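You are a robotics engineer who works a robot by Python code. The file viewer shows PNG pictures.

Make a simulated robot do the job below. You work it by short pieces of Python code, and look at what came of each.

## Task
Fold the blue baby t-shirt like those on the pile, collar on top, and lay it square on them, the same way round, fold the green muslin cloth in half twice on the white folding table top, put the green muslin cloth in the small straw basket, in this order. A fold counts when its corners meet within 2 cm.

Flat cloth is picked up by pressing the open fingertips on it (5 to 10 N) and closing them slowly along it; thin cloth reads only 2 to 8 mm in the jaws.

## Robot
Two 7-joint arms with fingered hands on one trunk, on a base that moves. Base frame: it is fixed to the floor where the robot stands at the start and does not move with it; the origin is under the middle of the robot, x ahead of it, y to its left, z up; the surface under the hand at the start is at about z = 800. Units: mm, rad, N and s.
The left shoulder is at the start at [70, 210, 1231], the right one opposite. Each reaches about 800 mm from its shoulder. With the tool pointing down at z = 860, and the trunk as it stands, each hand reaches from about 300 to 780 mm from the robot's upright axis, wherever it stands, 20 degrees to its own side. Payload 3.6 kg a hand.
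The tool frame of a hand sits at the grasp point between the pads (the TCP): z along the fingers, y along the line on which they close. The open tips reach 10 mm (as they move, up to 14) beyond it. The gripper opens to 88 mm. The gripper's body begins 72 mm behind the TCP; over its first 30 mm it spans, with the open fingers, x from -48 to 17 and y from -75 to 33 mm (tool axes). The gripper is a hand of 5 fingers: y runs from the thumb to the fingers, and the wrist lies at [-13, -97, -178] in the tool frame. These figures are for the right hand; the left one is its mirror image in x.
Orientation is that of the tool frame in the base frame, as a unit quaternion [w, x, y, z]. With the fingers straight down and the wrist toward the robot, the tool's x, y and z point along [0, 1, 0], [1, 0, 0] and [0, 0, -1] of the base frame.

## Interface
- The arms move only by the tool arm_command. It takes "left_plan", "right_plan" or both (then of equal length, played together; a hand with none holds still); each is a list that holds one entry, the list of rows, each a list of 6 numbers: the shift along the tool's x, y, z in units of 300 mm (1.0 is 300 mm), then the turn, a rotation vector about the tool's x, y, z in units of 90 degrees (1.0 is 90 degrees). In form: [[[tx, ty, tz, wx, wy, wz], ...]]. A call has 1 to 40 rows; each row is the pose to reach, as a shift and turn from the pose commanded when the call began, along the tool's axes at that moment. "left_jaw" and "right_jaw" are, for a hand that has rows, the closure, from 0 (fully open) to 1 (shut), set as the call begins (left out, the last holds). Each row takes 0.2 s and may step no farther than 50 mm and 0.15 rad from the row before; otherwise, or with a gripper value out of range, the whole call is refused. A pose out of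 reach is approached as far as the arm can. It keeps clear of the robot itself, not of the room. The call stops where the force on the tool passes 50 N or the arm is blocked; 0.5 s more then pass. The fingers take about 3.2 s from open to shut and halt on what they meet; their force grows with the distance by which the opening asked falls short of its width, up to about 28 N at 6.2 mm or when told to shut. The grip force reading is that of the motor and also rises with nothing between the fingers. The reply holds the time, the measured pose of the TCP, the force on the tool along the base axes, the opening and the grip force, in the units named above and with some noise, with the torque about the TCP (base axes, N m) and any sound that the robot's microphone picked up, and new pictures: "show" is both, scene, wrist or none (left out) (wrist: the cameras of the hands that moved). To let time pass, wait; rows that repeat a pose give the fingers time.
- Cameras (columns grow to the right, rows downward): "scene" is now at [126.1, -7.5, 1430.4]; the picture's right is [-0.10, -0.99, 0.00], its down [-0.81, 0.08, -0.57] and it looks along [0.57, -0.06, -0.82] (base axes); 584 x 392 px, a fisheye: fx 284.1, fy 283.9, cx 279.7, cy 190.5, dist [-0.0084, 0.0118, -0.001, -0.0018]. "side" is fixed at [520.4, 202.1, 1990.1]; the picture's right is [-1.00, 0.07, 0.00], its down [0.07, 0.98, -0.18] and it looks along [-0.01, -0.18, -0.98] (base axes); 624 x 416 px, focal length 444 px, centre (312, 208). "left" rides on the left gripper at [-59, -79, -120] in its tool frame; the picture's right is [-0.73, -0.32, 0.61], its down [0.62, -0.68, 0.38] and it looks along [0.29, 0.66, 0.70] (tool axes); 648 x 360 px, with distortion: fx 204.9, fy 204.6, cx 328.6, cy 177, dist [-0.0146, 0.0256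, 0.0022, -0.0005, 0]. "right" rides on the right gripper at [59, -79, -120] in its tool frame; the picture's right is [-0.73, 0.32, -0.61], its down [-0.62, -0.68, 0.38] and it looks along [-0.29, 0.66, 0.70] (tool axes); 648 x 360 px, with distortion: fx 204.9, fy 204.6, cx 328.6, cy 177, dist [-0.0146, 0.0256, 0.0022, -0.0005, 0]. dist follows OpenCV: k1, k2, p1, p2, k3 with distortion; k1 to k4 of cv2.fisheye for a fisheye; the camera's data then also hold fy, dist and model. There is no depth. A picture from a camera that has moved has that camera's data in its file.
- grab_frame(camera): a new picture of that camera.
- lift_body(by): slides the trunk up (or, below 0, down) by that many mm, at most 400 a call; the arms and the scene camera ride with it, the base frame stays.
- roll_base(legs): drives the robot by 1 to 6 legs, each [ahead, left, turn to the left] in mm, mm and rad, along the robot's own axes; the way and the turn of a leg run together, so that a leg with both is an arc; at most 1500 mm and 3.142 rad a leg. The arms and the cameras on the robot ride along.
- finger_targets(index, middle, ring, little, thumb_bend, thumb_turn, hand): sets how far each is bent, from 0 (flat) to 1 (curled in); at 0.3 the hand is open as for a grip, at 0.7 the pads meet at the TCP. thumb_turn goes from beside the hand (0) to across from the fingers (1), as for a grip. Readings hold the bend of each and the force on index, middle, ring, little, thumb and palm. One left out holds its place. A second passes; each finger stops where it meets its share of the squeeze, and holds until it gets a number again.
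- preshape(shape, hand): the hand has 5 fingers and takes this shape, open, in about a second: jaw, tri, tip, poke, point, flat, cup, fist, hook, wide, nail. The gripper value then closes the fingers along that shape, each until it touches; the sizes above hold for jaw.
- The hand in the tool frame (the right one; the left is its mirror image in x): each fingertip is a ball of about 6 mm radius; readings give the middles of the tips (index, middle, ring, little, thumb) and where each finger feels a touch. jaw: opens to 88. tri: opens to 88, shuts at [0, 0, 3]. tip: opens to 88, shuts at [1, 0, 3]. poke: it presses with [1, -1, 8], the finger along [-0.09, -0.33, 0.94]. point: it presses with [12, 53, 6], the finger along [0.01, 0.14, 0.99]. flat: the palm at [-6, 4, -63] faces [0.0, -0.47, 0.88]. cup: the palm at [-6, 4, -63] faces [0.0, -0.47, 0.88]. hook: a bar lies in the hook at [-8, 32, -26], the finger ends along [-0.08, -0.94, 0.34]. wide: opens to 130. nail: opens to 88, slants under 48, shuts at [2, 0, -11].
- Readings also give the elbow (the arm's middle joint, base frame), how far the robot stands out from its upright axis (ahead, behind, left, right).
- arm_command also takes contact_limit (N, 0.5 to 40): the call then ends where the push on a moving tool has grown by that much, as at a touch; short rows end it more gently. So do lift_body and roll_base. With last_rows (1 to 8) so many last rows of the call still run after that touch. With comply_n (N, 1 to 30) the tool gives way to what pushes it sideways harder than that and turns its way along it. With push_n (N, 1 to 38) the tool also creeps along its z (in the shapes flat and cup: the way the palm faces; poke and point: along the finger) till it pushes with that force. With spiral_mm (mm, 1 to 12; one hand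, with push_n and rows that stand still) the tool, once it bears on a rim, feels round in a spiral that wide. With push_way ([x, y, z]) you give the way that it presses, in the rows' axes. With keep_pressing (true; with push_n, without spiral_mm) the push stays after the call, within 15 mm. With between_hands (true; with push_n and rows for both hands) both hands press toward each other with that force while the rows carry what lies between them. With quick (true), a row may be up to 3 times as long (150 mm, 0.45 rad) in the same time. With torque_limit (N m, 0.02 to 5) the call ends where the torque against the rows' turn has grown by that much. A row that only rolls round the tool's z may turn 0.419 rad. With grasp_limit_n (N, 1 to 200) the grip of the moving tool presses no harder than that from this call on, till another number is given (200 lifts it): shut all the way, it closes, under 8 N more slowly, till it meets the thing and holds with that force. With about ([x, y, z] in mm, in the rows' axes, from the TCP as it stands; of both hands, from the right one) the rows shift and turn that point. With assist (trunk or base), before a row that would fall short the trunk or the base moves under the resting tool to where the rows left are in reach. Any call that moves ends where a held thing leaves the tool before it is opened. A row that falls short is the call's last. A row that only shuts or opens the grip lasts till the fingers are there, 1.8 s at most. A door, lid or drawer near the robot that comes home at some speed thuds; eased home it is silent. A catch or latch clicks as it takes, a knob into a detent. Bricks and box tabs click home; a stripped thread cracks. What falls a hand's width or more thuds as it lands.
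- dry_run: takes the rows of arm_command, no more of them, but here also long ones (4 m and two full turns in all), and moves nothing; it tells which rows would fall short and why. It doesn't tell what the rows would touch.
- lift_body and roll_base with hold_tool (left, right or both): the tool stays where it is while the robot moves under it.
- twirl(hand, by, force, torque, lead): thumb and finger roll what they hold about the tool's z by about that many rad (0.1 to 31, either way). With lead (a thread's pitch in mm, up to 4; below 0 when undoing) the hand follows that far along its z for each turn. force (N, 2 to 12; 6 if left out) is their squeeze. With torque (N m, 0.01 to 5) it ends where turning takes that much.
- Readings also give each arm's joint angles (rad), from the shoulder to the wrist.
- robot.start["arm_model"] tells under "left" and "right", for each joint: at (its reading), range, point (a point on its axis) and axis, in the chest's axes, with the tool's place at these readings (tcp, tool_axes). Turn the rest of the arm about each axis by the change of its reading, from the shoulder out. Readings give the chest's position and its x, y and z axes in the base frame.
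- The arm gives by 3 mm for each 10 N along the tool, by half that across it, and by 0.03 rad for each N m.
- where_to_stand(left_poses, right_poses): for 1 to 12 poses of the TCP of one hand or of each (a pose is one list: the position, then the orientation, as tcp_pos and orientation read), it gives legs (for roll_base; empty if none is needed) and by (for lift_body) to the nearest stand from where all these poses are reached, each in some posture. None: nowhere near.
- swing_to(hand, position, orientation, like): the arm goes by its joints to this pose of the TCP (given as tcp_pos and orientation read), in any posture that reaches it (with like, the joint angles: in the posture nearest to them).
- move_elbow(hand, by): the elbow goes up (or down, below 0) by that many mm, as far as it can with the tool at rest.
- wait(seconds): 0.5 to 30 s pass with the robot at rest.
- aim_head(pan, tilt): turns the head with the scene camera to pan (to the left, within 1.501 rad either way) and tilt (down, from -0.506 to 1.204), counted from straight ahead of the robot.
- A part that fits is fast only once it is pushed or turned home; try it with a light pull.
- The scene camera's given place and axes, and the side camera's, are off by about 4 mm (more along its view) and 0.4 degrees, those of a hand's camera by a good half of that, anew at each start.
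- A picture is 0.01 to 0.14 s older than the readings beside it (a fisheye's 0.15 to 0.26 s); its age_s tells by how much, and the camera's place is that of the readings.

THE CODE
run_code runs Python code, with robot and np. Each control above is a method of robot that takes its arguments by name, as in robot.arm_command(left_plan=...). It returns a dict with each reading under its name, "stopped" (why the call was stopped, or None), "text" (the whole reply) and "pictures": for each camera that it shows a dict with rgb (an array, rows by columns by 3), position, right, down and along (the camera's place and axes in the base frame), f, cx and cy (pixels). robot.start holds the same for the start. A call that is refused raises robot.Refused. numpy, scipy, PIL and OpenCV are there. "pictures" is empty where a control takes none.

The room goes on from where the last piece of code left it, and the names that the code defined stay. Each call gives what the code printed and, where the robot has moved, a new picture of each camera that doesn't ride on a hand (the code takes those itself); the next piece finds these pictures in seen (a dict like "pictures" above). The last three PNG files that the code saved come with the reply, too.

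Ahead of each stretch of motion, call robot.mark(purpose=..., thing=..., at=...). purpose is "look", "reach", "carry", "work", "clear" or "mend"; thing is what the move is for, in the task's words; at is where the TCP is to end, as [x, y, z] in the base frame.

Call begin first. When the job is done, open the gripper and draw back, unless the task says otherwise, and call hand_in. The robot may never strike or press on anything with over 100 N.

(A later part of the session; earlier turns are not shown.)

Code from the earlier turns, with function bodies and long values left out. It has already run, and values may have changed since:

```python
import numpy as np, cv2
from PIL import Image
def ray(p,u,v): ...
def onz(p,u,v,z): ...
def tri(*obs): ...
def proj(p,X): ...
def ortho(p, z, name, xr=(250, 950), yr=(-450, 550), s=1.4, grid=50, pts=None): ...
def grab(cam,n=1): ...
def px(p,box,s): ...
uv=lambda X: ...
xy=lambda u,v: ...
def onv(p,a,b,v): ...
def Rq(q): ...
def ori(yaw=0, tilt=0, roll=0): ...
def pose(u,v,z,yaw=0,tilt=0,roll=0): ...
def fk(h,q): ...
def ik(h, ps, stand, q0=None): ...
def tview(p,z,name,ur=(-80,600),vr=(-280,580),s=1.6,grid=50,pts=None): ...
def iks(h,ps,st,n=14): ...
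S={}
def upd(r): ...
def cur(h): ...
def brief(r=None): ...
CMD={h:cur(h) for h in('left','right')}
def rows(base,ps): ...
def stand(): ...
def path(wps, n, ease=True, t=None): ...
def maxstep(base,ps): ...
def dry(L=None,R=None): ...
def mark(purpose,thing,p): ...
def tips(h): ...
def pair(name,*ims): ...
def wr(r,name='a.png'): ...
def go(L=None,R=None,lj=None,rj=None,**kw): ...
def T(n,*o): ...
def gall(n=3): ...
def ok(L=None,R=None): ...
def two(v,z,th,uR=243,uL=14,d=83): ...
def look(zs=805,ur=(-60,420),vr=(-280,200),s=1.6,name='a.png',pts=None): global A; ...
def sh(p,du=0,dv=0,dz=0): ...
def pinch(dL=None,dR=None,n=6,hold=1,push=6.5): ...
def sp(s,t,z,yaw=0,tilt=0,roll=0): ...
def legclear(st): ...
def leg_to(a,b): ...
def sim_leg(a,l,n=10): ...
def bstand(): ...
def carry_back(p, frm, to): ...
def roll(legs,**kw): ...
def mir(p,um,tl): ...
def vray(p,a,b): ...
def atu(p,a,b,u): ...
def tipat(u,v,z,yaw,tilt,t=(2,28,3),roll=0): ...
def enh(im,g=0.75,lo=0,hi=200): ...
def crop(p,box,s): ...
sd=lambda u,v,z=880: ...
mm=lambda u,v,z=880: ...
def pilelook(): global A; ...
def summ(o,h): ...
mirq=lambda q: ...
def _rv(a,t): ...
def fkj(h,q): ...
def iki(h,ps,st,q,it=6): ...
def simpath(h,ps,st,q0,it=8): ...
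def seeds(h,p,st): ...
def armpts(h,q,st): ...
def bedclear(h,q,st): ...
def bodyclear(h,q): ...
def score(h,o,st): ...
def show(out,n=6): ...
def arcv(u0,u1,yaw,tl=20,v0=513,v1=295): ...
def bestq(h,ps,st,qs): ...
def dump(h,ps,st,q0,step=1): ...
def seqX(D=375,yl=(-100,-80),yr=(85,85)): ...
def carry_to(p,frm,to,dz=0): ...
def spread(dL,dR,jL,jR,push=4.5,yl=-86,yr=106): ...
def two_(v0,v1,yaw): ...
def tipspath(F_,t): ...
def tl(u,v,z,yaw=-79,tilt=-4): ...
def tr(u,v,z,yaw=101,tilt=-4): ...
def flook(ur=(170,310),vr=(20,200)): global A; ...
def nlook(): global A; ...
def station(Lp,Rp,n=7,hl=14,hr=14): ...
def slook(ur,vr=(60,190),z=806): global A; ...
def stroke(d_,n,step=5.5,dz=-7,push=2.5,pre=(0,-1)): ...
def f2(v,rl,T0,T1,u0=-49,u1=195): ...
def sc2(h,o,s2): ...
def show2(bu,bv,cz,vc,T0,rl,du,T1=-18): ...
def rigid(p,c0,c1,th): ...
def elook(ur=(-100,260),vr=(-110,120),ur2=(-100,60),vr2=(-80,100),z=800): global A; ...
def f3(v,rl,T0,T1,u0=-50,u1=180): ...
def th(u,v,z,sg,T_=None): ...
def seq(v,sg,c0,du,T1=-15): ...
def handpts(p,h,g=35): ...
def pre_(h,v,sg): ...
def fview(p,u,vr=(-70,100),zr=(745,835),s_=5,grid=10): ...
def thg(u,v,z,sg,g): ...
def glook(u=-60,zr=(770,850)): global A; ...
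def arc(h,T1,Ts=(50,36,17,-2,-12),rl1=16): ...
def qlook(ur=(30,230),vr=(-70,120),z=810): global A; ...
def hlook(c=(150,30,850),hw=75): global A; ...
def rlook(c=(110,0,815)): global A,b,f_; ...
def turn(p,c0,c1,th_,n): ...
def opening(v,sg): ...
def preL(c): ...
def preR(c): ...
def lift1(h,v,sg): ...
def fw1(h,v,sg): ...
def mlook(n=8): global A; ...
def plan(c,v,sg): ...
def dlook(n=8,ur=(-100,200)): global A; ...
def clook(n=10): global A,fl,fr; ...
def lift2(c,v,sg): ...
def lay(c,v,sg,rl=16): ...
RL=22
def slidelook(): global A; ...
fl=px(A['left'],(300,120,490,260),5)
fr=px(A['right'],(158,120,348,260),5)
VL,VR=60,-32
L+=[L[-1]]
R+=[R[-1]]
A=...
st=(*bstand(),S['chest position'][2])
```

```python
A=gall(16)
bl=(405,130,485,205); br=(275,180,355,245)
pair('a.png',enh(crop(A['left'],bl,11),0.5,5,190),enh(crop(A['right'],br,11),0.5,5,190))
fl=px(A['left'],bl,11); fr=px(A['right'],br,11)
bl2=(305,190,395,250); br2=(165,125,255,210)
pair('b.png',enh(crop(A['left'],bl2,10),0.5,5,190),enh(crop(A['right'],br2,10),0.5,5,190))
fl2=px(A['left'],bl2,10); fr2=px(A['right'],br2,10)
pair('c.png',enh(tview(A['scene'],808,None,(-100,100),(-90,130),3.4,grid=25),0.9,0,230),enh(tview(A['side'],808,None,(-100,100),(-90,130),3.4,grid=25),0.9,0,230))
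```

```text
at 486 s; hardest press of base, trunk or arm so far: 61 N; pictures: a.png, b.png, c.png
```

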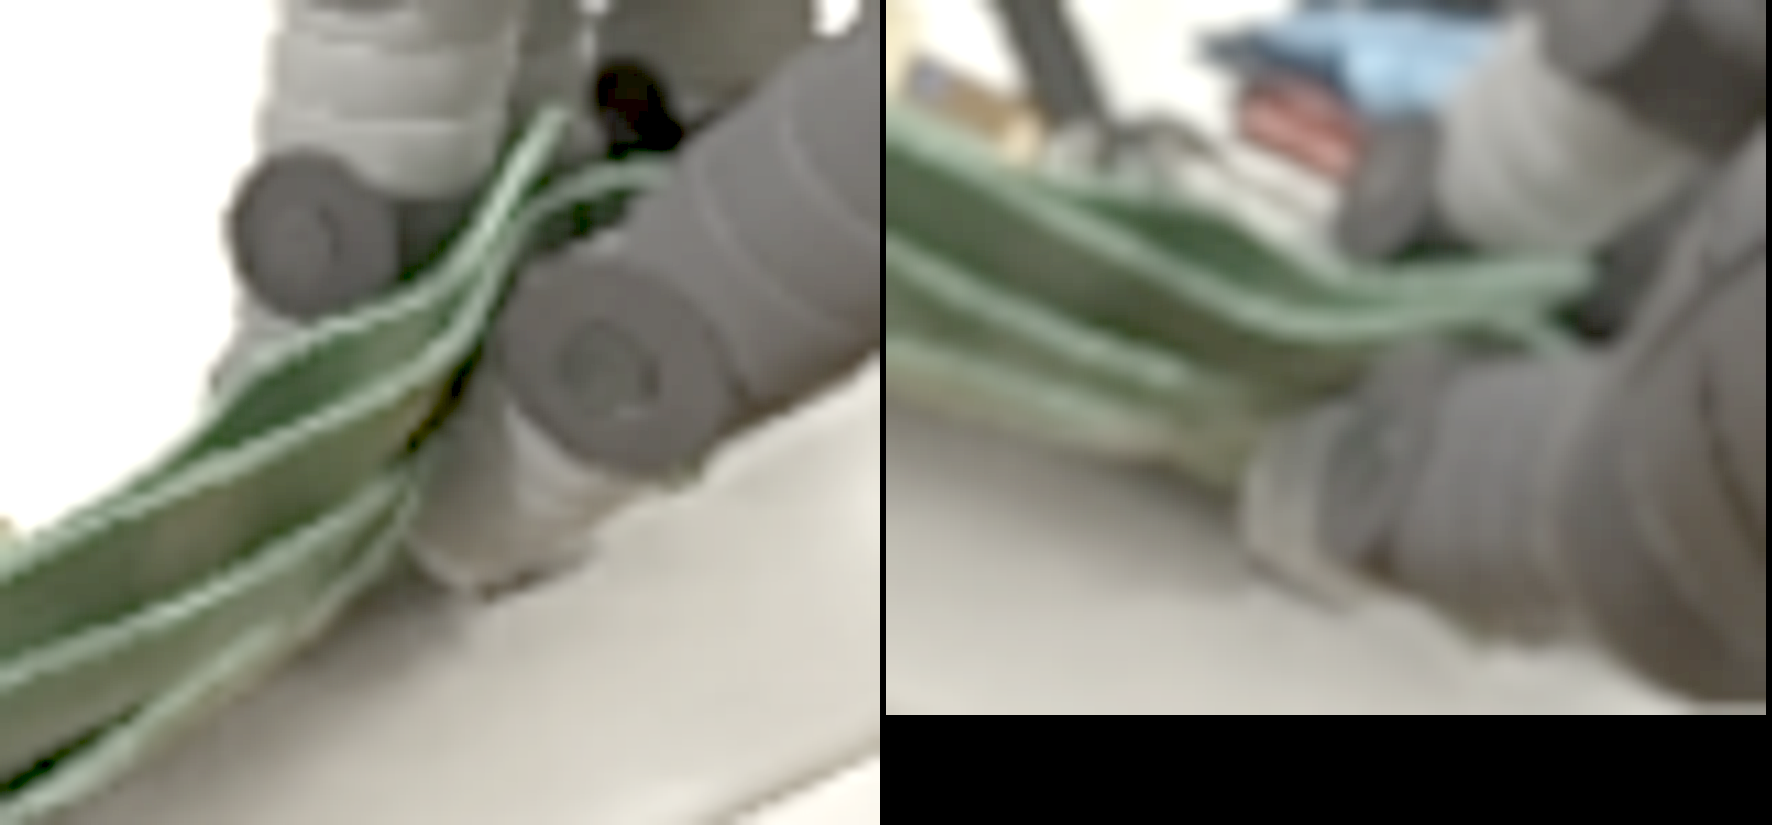

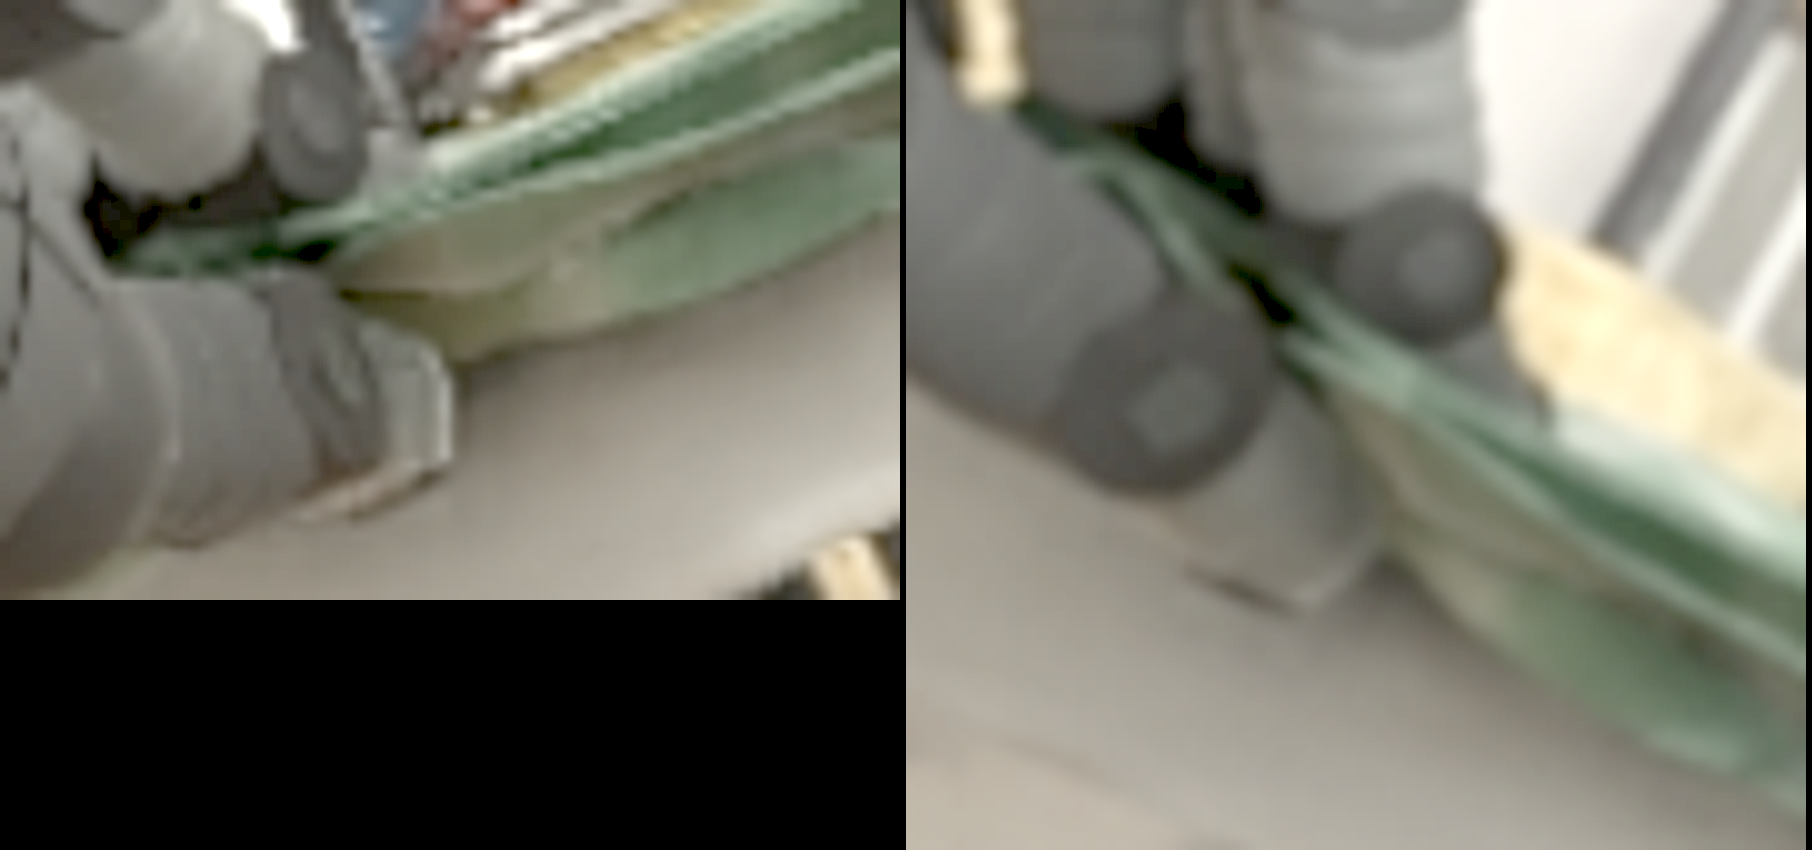

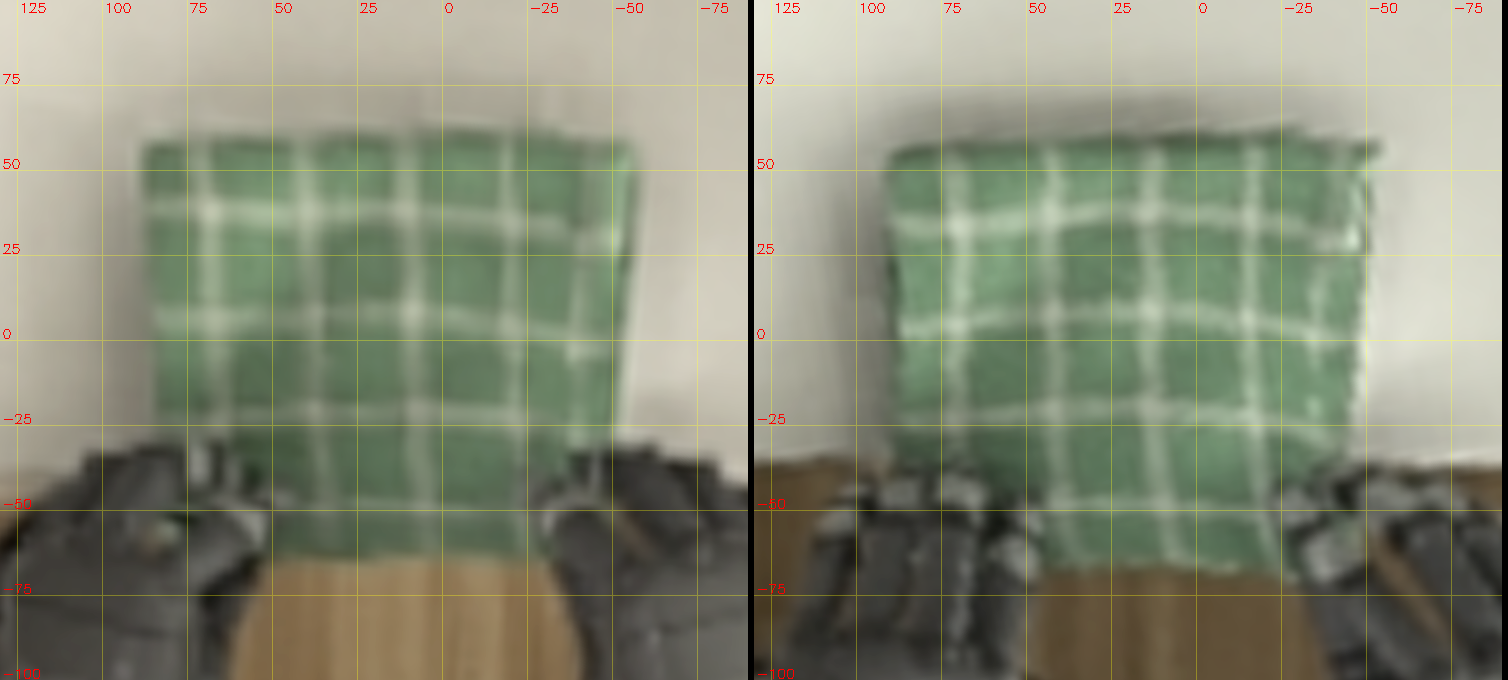

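```python
ims=[]
for u_ in(-50,-64):
    ims.append(np.hstack([enh(fview(A[h],u_,(-50,85),(790,830),6.5,10),0.9,40,200) for h in('left','right')]))
Image.fromarray(np.vstack(ims)).save('a.png')
bl=(335,150,460,235); br=(200,150,325,235)
Image.fromarray(enh(crop(A['left'],bl,12),0.7,30,170)).save('b.png'); Image.fromarray(enh(crop(A['right'],br,12),0.7,30,170)).save('c.png')
fl=px(A['left'],bl,12); fr=px(A['right'],br,12)
```

```text
at 486 s; hardest press of base, trunk or arm so far: 61 N; pictures: a.png, b.png, c.png
```

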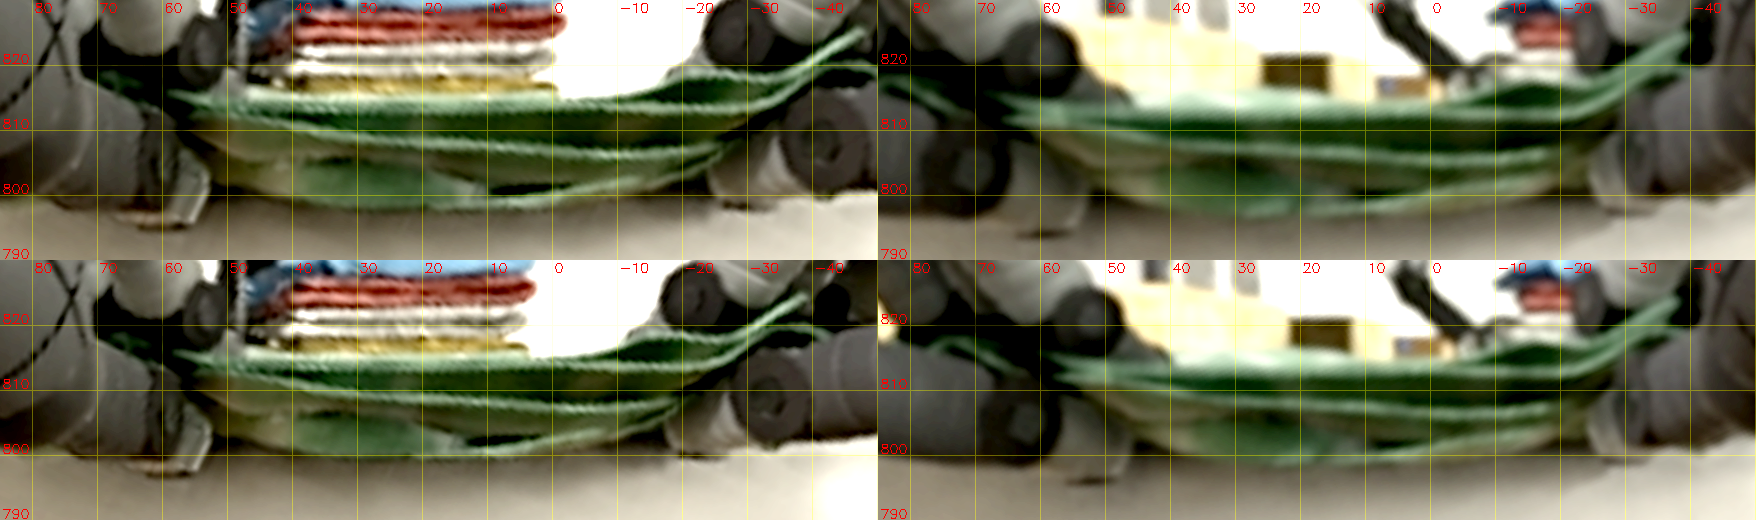

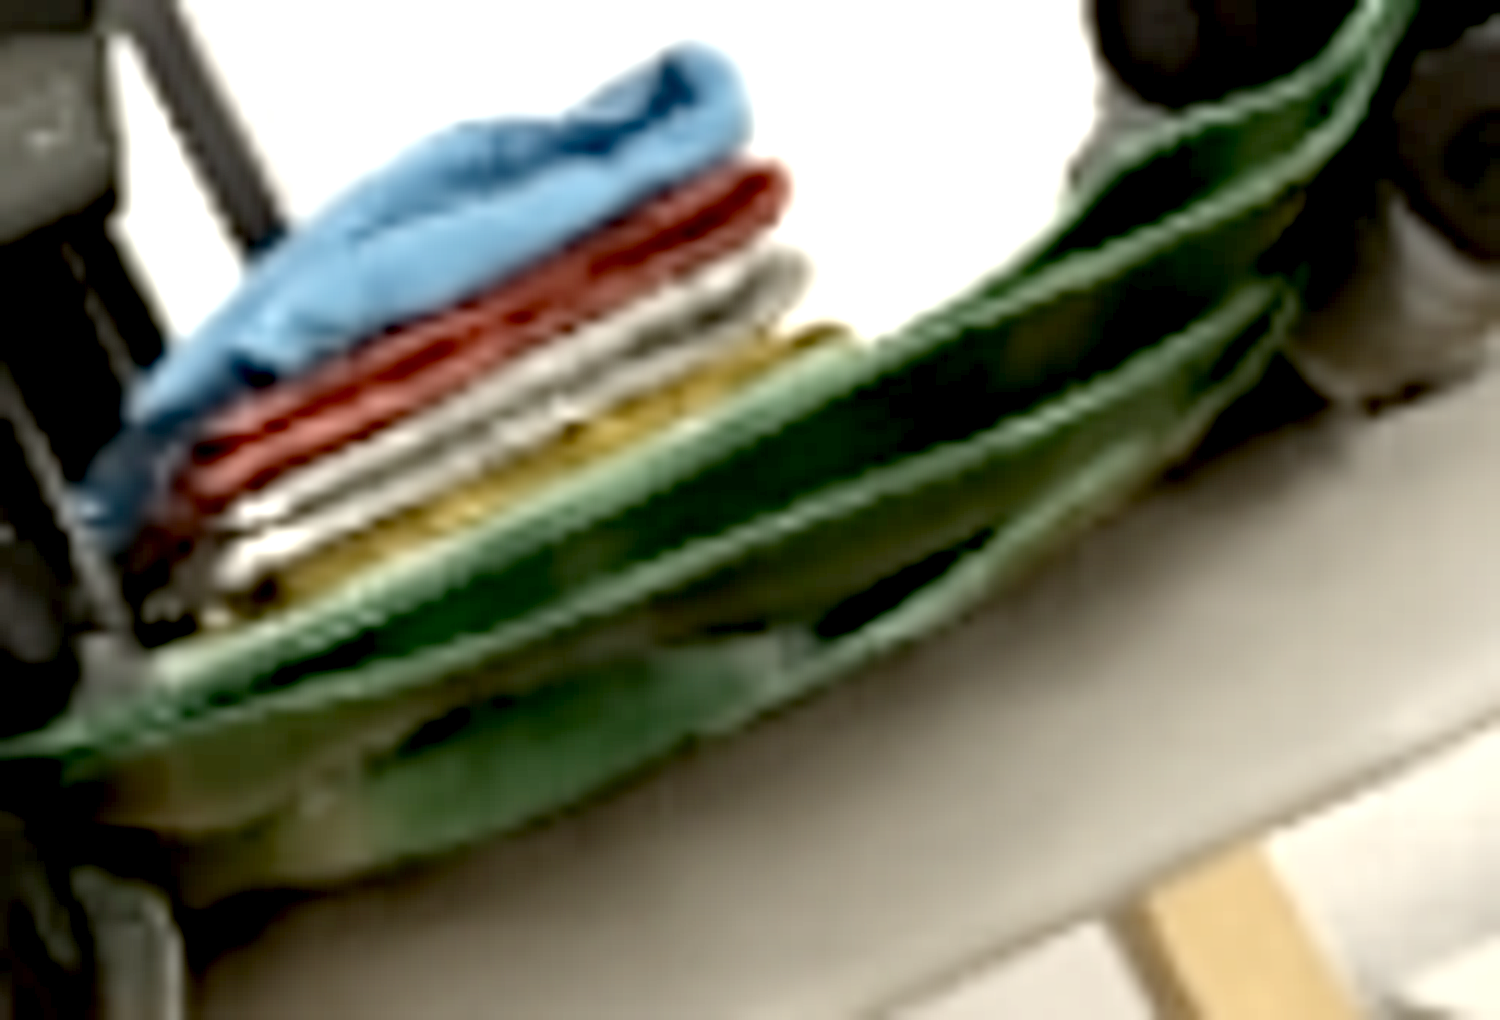

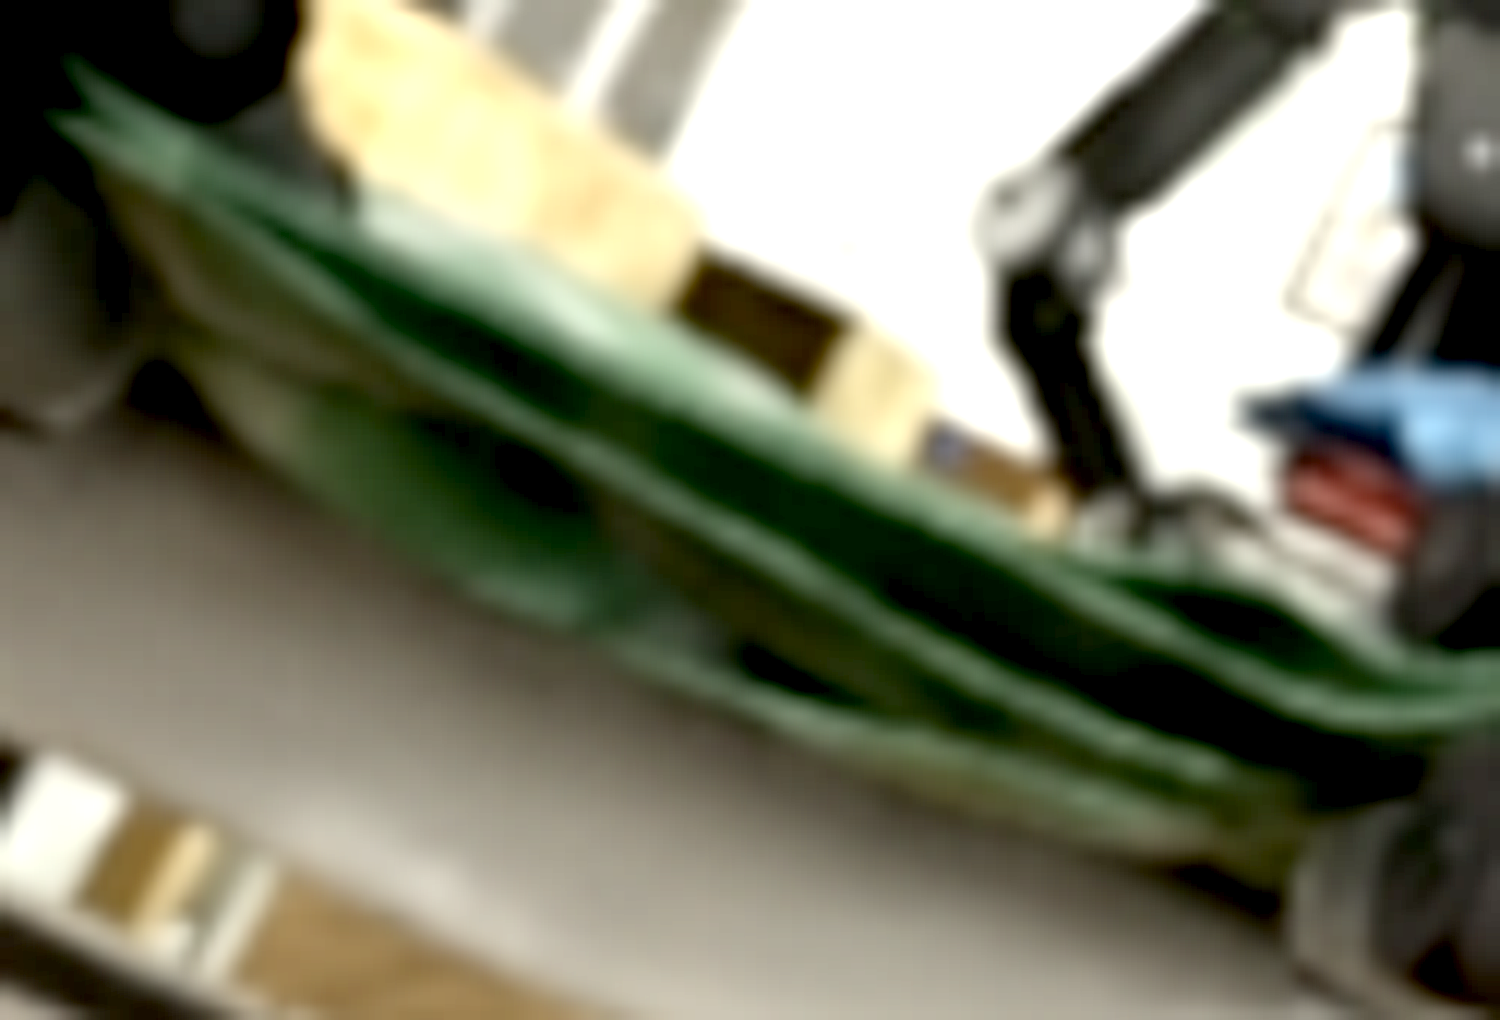

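```python
L=path([CMD['left'],thg(-59,60,790,1,22),thg(-64,60,767,1,37)],12,ease=False); R=path([CMD['right'],thg(-60,-32,790,-1,22),thg(-64,-32,767,-1,37)],12,ease=False)
for p in L[::3]+[L[-1]]: print(uv(p[0]),p[0][2].round(1))
if ok(L,R):
    mark('mend','green muslin cloth',L[-1]); go(L,R,0.3,0.3); print(tips('left'),tips('right'))
    A=gall(14)
    ims=[]
    for u_ in(-52,-64):
        ims.append(np.hstack([fview(A[h],u_,(-60,95),(775,820),5.8,10) for h in('left','right')]))
    Image.fromarray(np.vstack(ims)).save('a.png')
    bl=(320,130,480,240); br=(180,130,340,240)
    pair('b.png',enh(crop(A['left'],bl,6),0.6,10,190),enh(crop(A['right'],br,6),0.6,10,190))
    fl=px(A['left'],bl,6); fr=px(A['right'],br,6)
    pair('c.png',enh(tview(A['scene'],803,None,(-100,100),(-90,130),3.4,grid=25),0.9,0,230),enh(tview(A['side'],803,None,(-100,100),(-90,130),3.4,grid=25),0.9,0,230))
```

```text
[-48.7  60.7] 811.7
[-48.9  60.7] 808.3
[-48.3  60.7] 804.9
[-47.2  60.7] 801.6
[-46.   60.7] 799.4
['hardest press of base, trunk or arm so far: 61 N', 'stops so far: 1']
stopped: None clock 488.2
left [-46.2  60. ] 798.6 yaw -19 w 64.7 gf 0.1 F [0.1, -1.8, -0.4] ff [0.0, 0.0, 0.1, 0.0, 0.1, 0.1] q [-0.16, 0.42, -0.9, 1.4, -2.25, -0.89, 2.75] elb [-383.9  304.6] 990.0
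right [-46.1 -32.9] 798.5 yaw 19 w 62.6 gf 0.1 F [-0.3, 0.7, 0.8] ff [0.1, 0.0, 0.0, 0.0, 0.1, 0.0] q [-0.09, 0.35, -1.03, 1.36, -2.1, -0.95, 2.6] elb [-360.7 -304.2] 982.0
[[-25.2  54.2 829.2]
 [-21.3  66.7 826.9]
 [-19.3  81.8 825.6]
 [-24.5  97.7 828.6]
 [-64.4  58.8 764.8]] [[-25.4 -27.1 829.1]
 [-22.  -40.5 827. ]
 [-18.4 -55.2 826. ]
 [-23.9 -68.6 825.7]
 [-63.6 -32.  765.3]]
at 488 s; hardest press of base, trunk or arm so far: 61 N; pictures: scene, side, a.png, b.png, c.png
```

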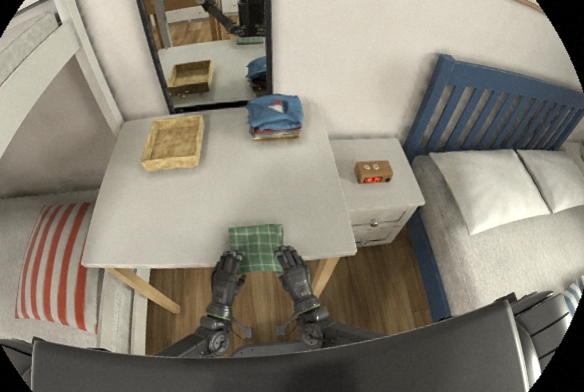

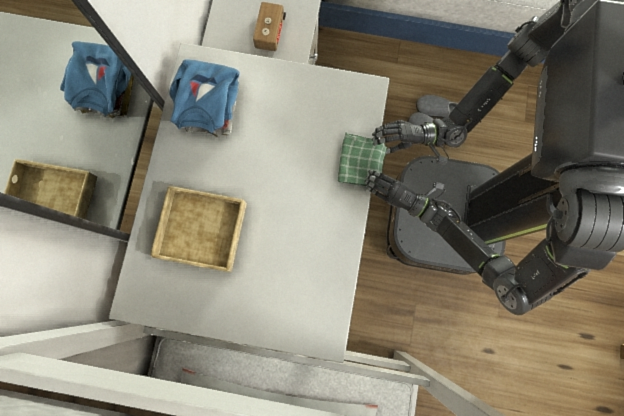

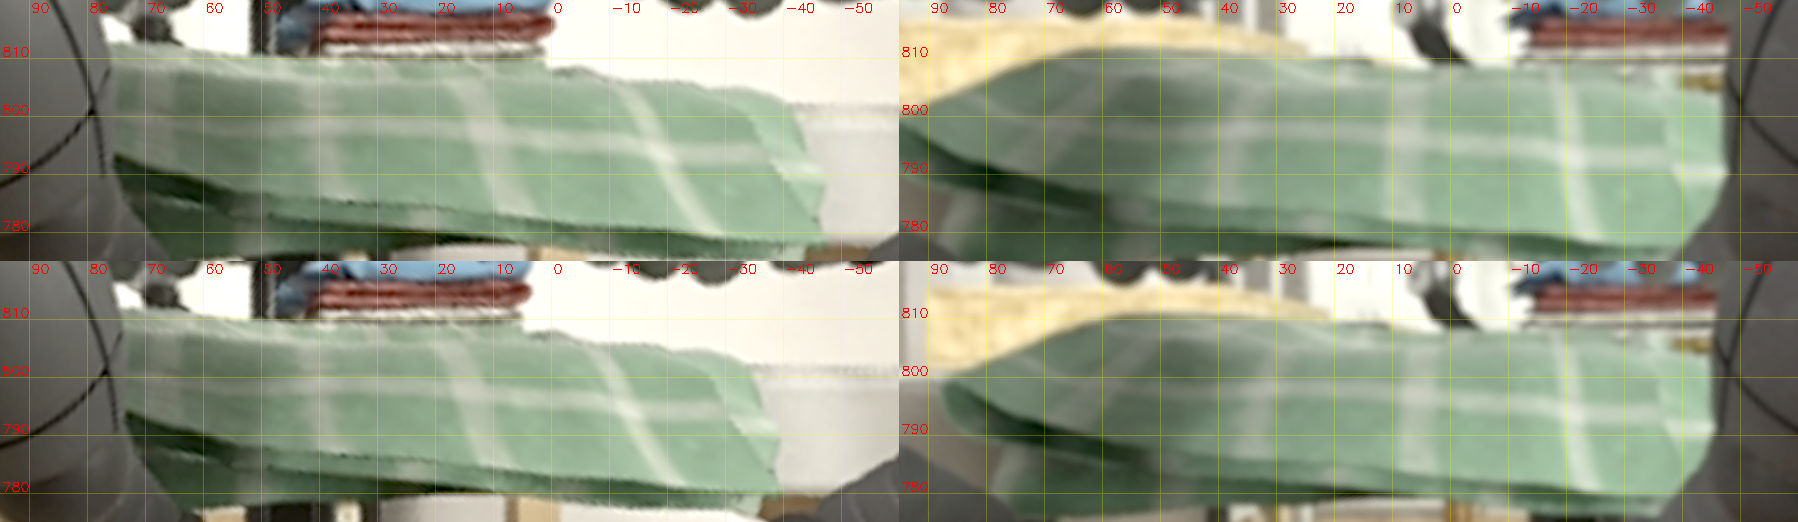

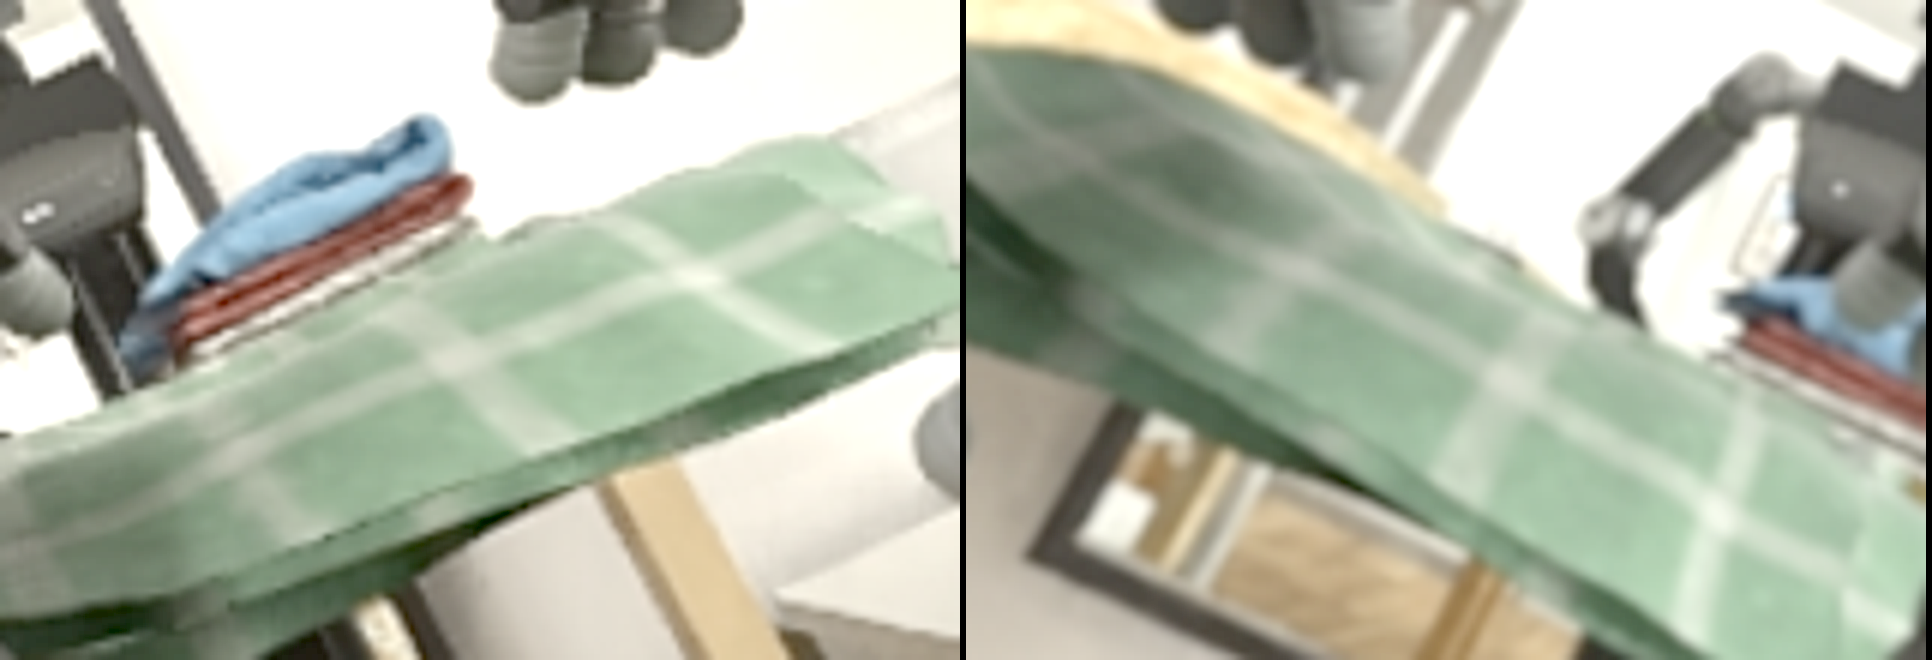

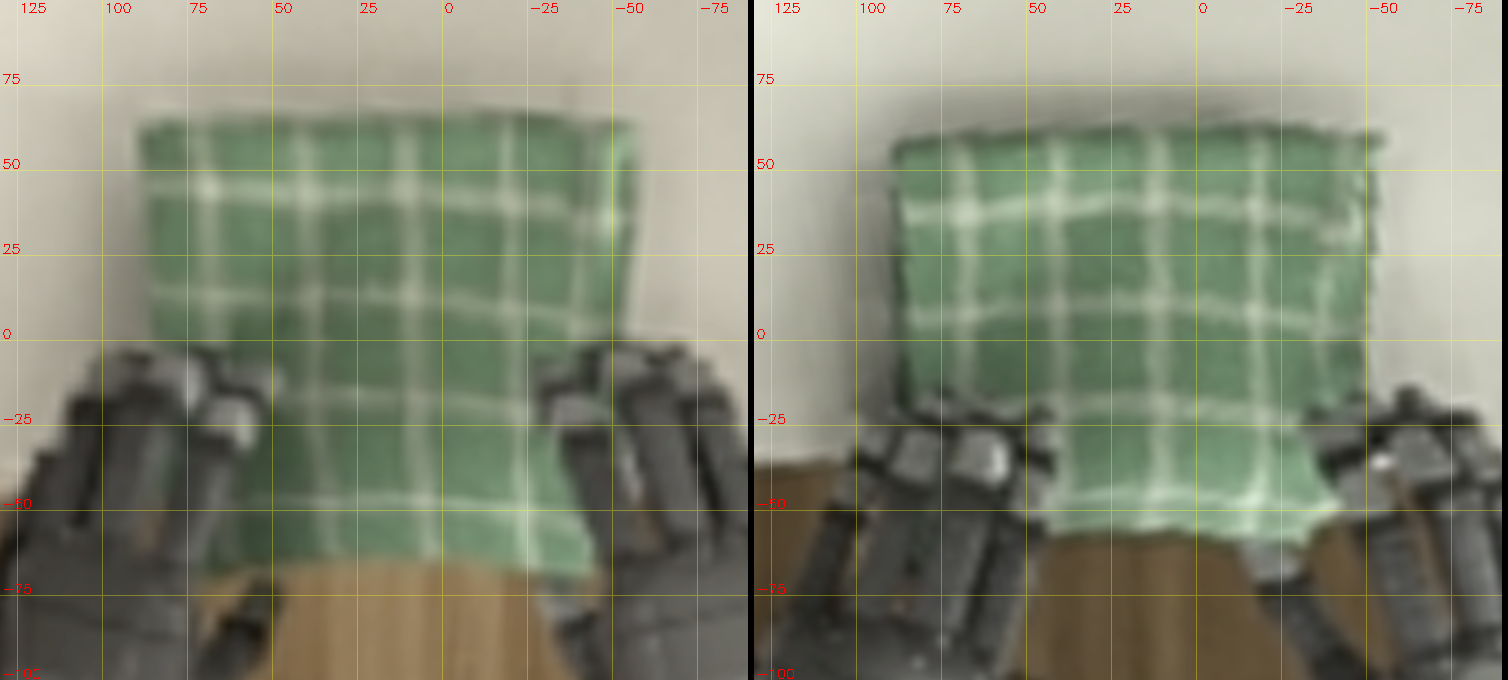

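```python
ims=[]
for u_ in(-44,-54):
    ims.append(np.hstack([fview(A[h],u_,(-60,95),(755,795),5.8,10) for h in('left','right')]))
Image.fromarray(np.vstack(ims)).save('a.png')
pair('b.png',enh(crop(A['left'],(440,150,520,220),11),0.6,10,190),enh(crop(A['right'],(130,140,230,215),9),0.5,5,170))
T0=66
for h,v,sg,q in(('left',60,1,S['left_joint angles']),('right',-32,-1,S['right_joint angles'])):
    ps=path([CMD[h],thg(-58,v,757,sg,37),thg(-31,v,758,sg,37),thg(-41,v,766,sg,37),thg(-49,v,793,sg,37),pose(-55,v,813,0,T0,-sg*RL)],20)
    o=simpath(h,ps,st,q); print(h,summ(o,h),score(h,o,st),o[-1][0].round(2))
    p=thg(-31,v,758,sg,37); sx=-sg
    for t in([5,37,2],[-9,37,3],[-23,37,0],[-36,36,-14],[59,-79,-120]): X=p[0]+p[1].apply([t[0]*sx,t[1],t[2]]); print(uv(X),X[2].round())
```

```text
left err 0 marg 0.12(j7) elb v 280..306 z 982..990 u -382..-348 (np.float64(0.12458480924984539), np.float64(195.32835060289204), np.float64(113.77800137292792)) [-0.14  0.41 -0.93  1.33 -2.33 -1.05  2.78]
[-2.6 55.4] 826.0
[ 3. 68.] 824.0
[ 5.3 82.1] 823.0
[-2.5 99.4] 825.0
[-171.6   51. ] 775.0
right err 0 marg 0.24(j7) elb v -304..-276 z 977..982 u -360..-328 (np.float64(0.24253057545093393), np.float64(636.0688431553768), np.float64(98.87354650976428)) [-0.06  0.34 -1.07  1.28 -2.21 -1.1   2.65]
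[ -2.6 -27.4] 826.0
[  3. -40.] 824.0
[  5.3 -54.1] 823.0
[ -2.5 -71.4] 825.0
[-171.6  -23. ] 775.0
at 488 s; hardest press of base, trunk or arm so far: 61 N; pictures: a.png, b.png
```

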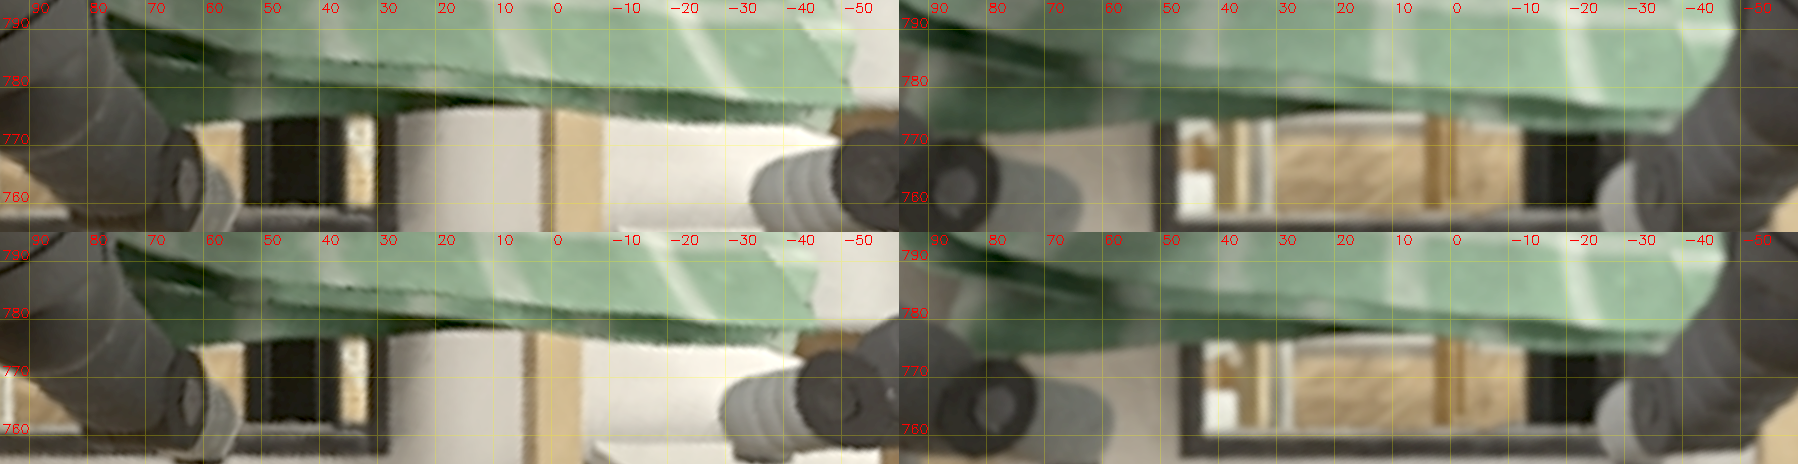

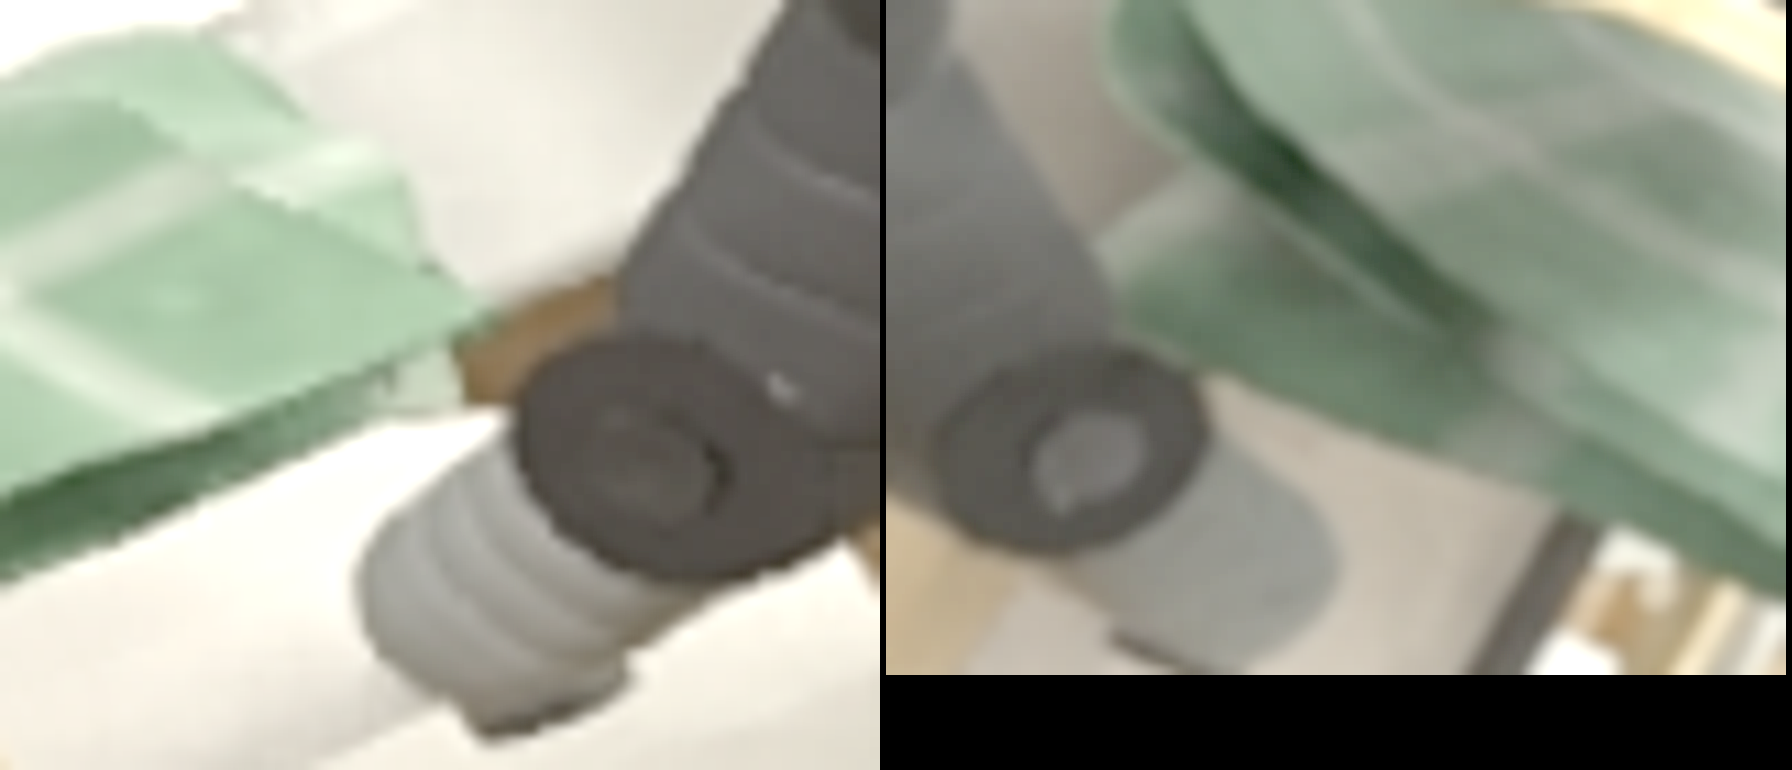

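```python
T0=63
def scoop(h,v,sg): return path([CMD[h],thg(-58,v,756,sg,37),thg(-36,v,756,sg,37),thg(-34.5,v,762,sg,37),thg(-42,v,768,sg,37),thg(-46.5,v,776,sg,37),thg(-49,v,786,sg,37),thg(-49.5,v,794,sg,37)],16,ease=False,t=[0,2,5,7,9,11,13.5,16])
L=scoop('left',60,1);R=scoop('right',-30,-1)
def edgelook(us=(-52,-66),zr=(785,830)):
    global A
    A=gall(14); ims=[]
    for u_ in us: ims.append(np.hstack([fview(A[h],u_,(-55,90),zr,6,10) for h in('left','right')]))
    Image.fromarray(np.vstack(ims)).save('a.png')
    pair('b.png',enh(crop(A['left'],(310,130,540,280),4),0.5,5,200),enh(crop(A['right'],(108,130,338,280),4),0.5,5,200))
    pair('c.png',enh(tview(A['scene'],806,None,(-100,100),(-90,130),3,grid=25),0.9,0,230),enh(tview(A['side'],806,None,(-100,100),(-90,130),3,grid=25),0.9,0,230))
if ok(L,R):
    mark('reach','green muslin cloth',L[-1]); go(L,R); print(tips('left'),tips('right')); edgelook()
```

```text
['hardest press of base, trunk or arm so far: 61 N', 'stops so far: 1']
stopped: None clock 492.2
left [-34.7  60.8] 826.4 yaw -20 w 62.3 gf 0.1 F [0.2, -1.4, -0.4] ff [0.1, 0.0, 0.0, 0.0, 0.1, 0.1] q [-0.12, 0.46, -0.93, 1.44, -2.22, -0.94, 2.71] elb [-374.   314.3] 992.0
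right [-34.  -31.1] 826.6 yaw 19 w 62.8 gf 0.1 F [-0.3, 0.5, 0.3] ff [0.0, 0.0, 0.1, 0.1, 0.1, 0.0] q [-0.08, 0.36, -1.01, 1.41, -2.14, -0.96, 2.58] elb [-357.8 -307.6] 982.0
[[-16.3  55.  858.7]
 [-12.2  67.5 856.7]
 [-10.1  82.6 855.6]
 [-15.9  96.8 855.7]
 [-48.7  60.2 792.9]] [[-15.9 -25.4 858.8]
 [-12.4 -38.8 857. ]
 [ -8.7 -53.5 856.2]
 [-14.3 -66.9 855.5]
 [-48.8 -30.1 792.1]]
at 492 s; hardest press of base, trunk or arm so far: 61 N; pictures: scene, side, a.png, b.png, c.png
```

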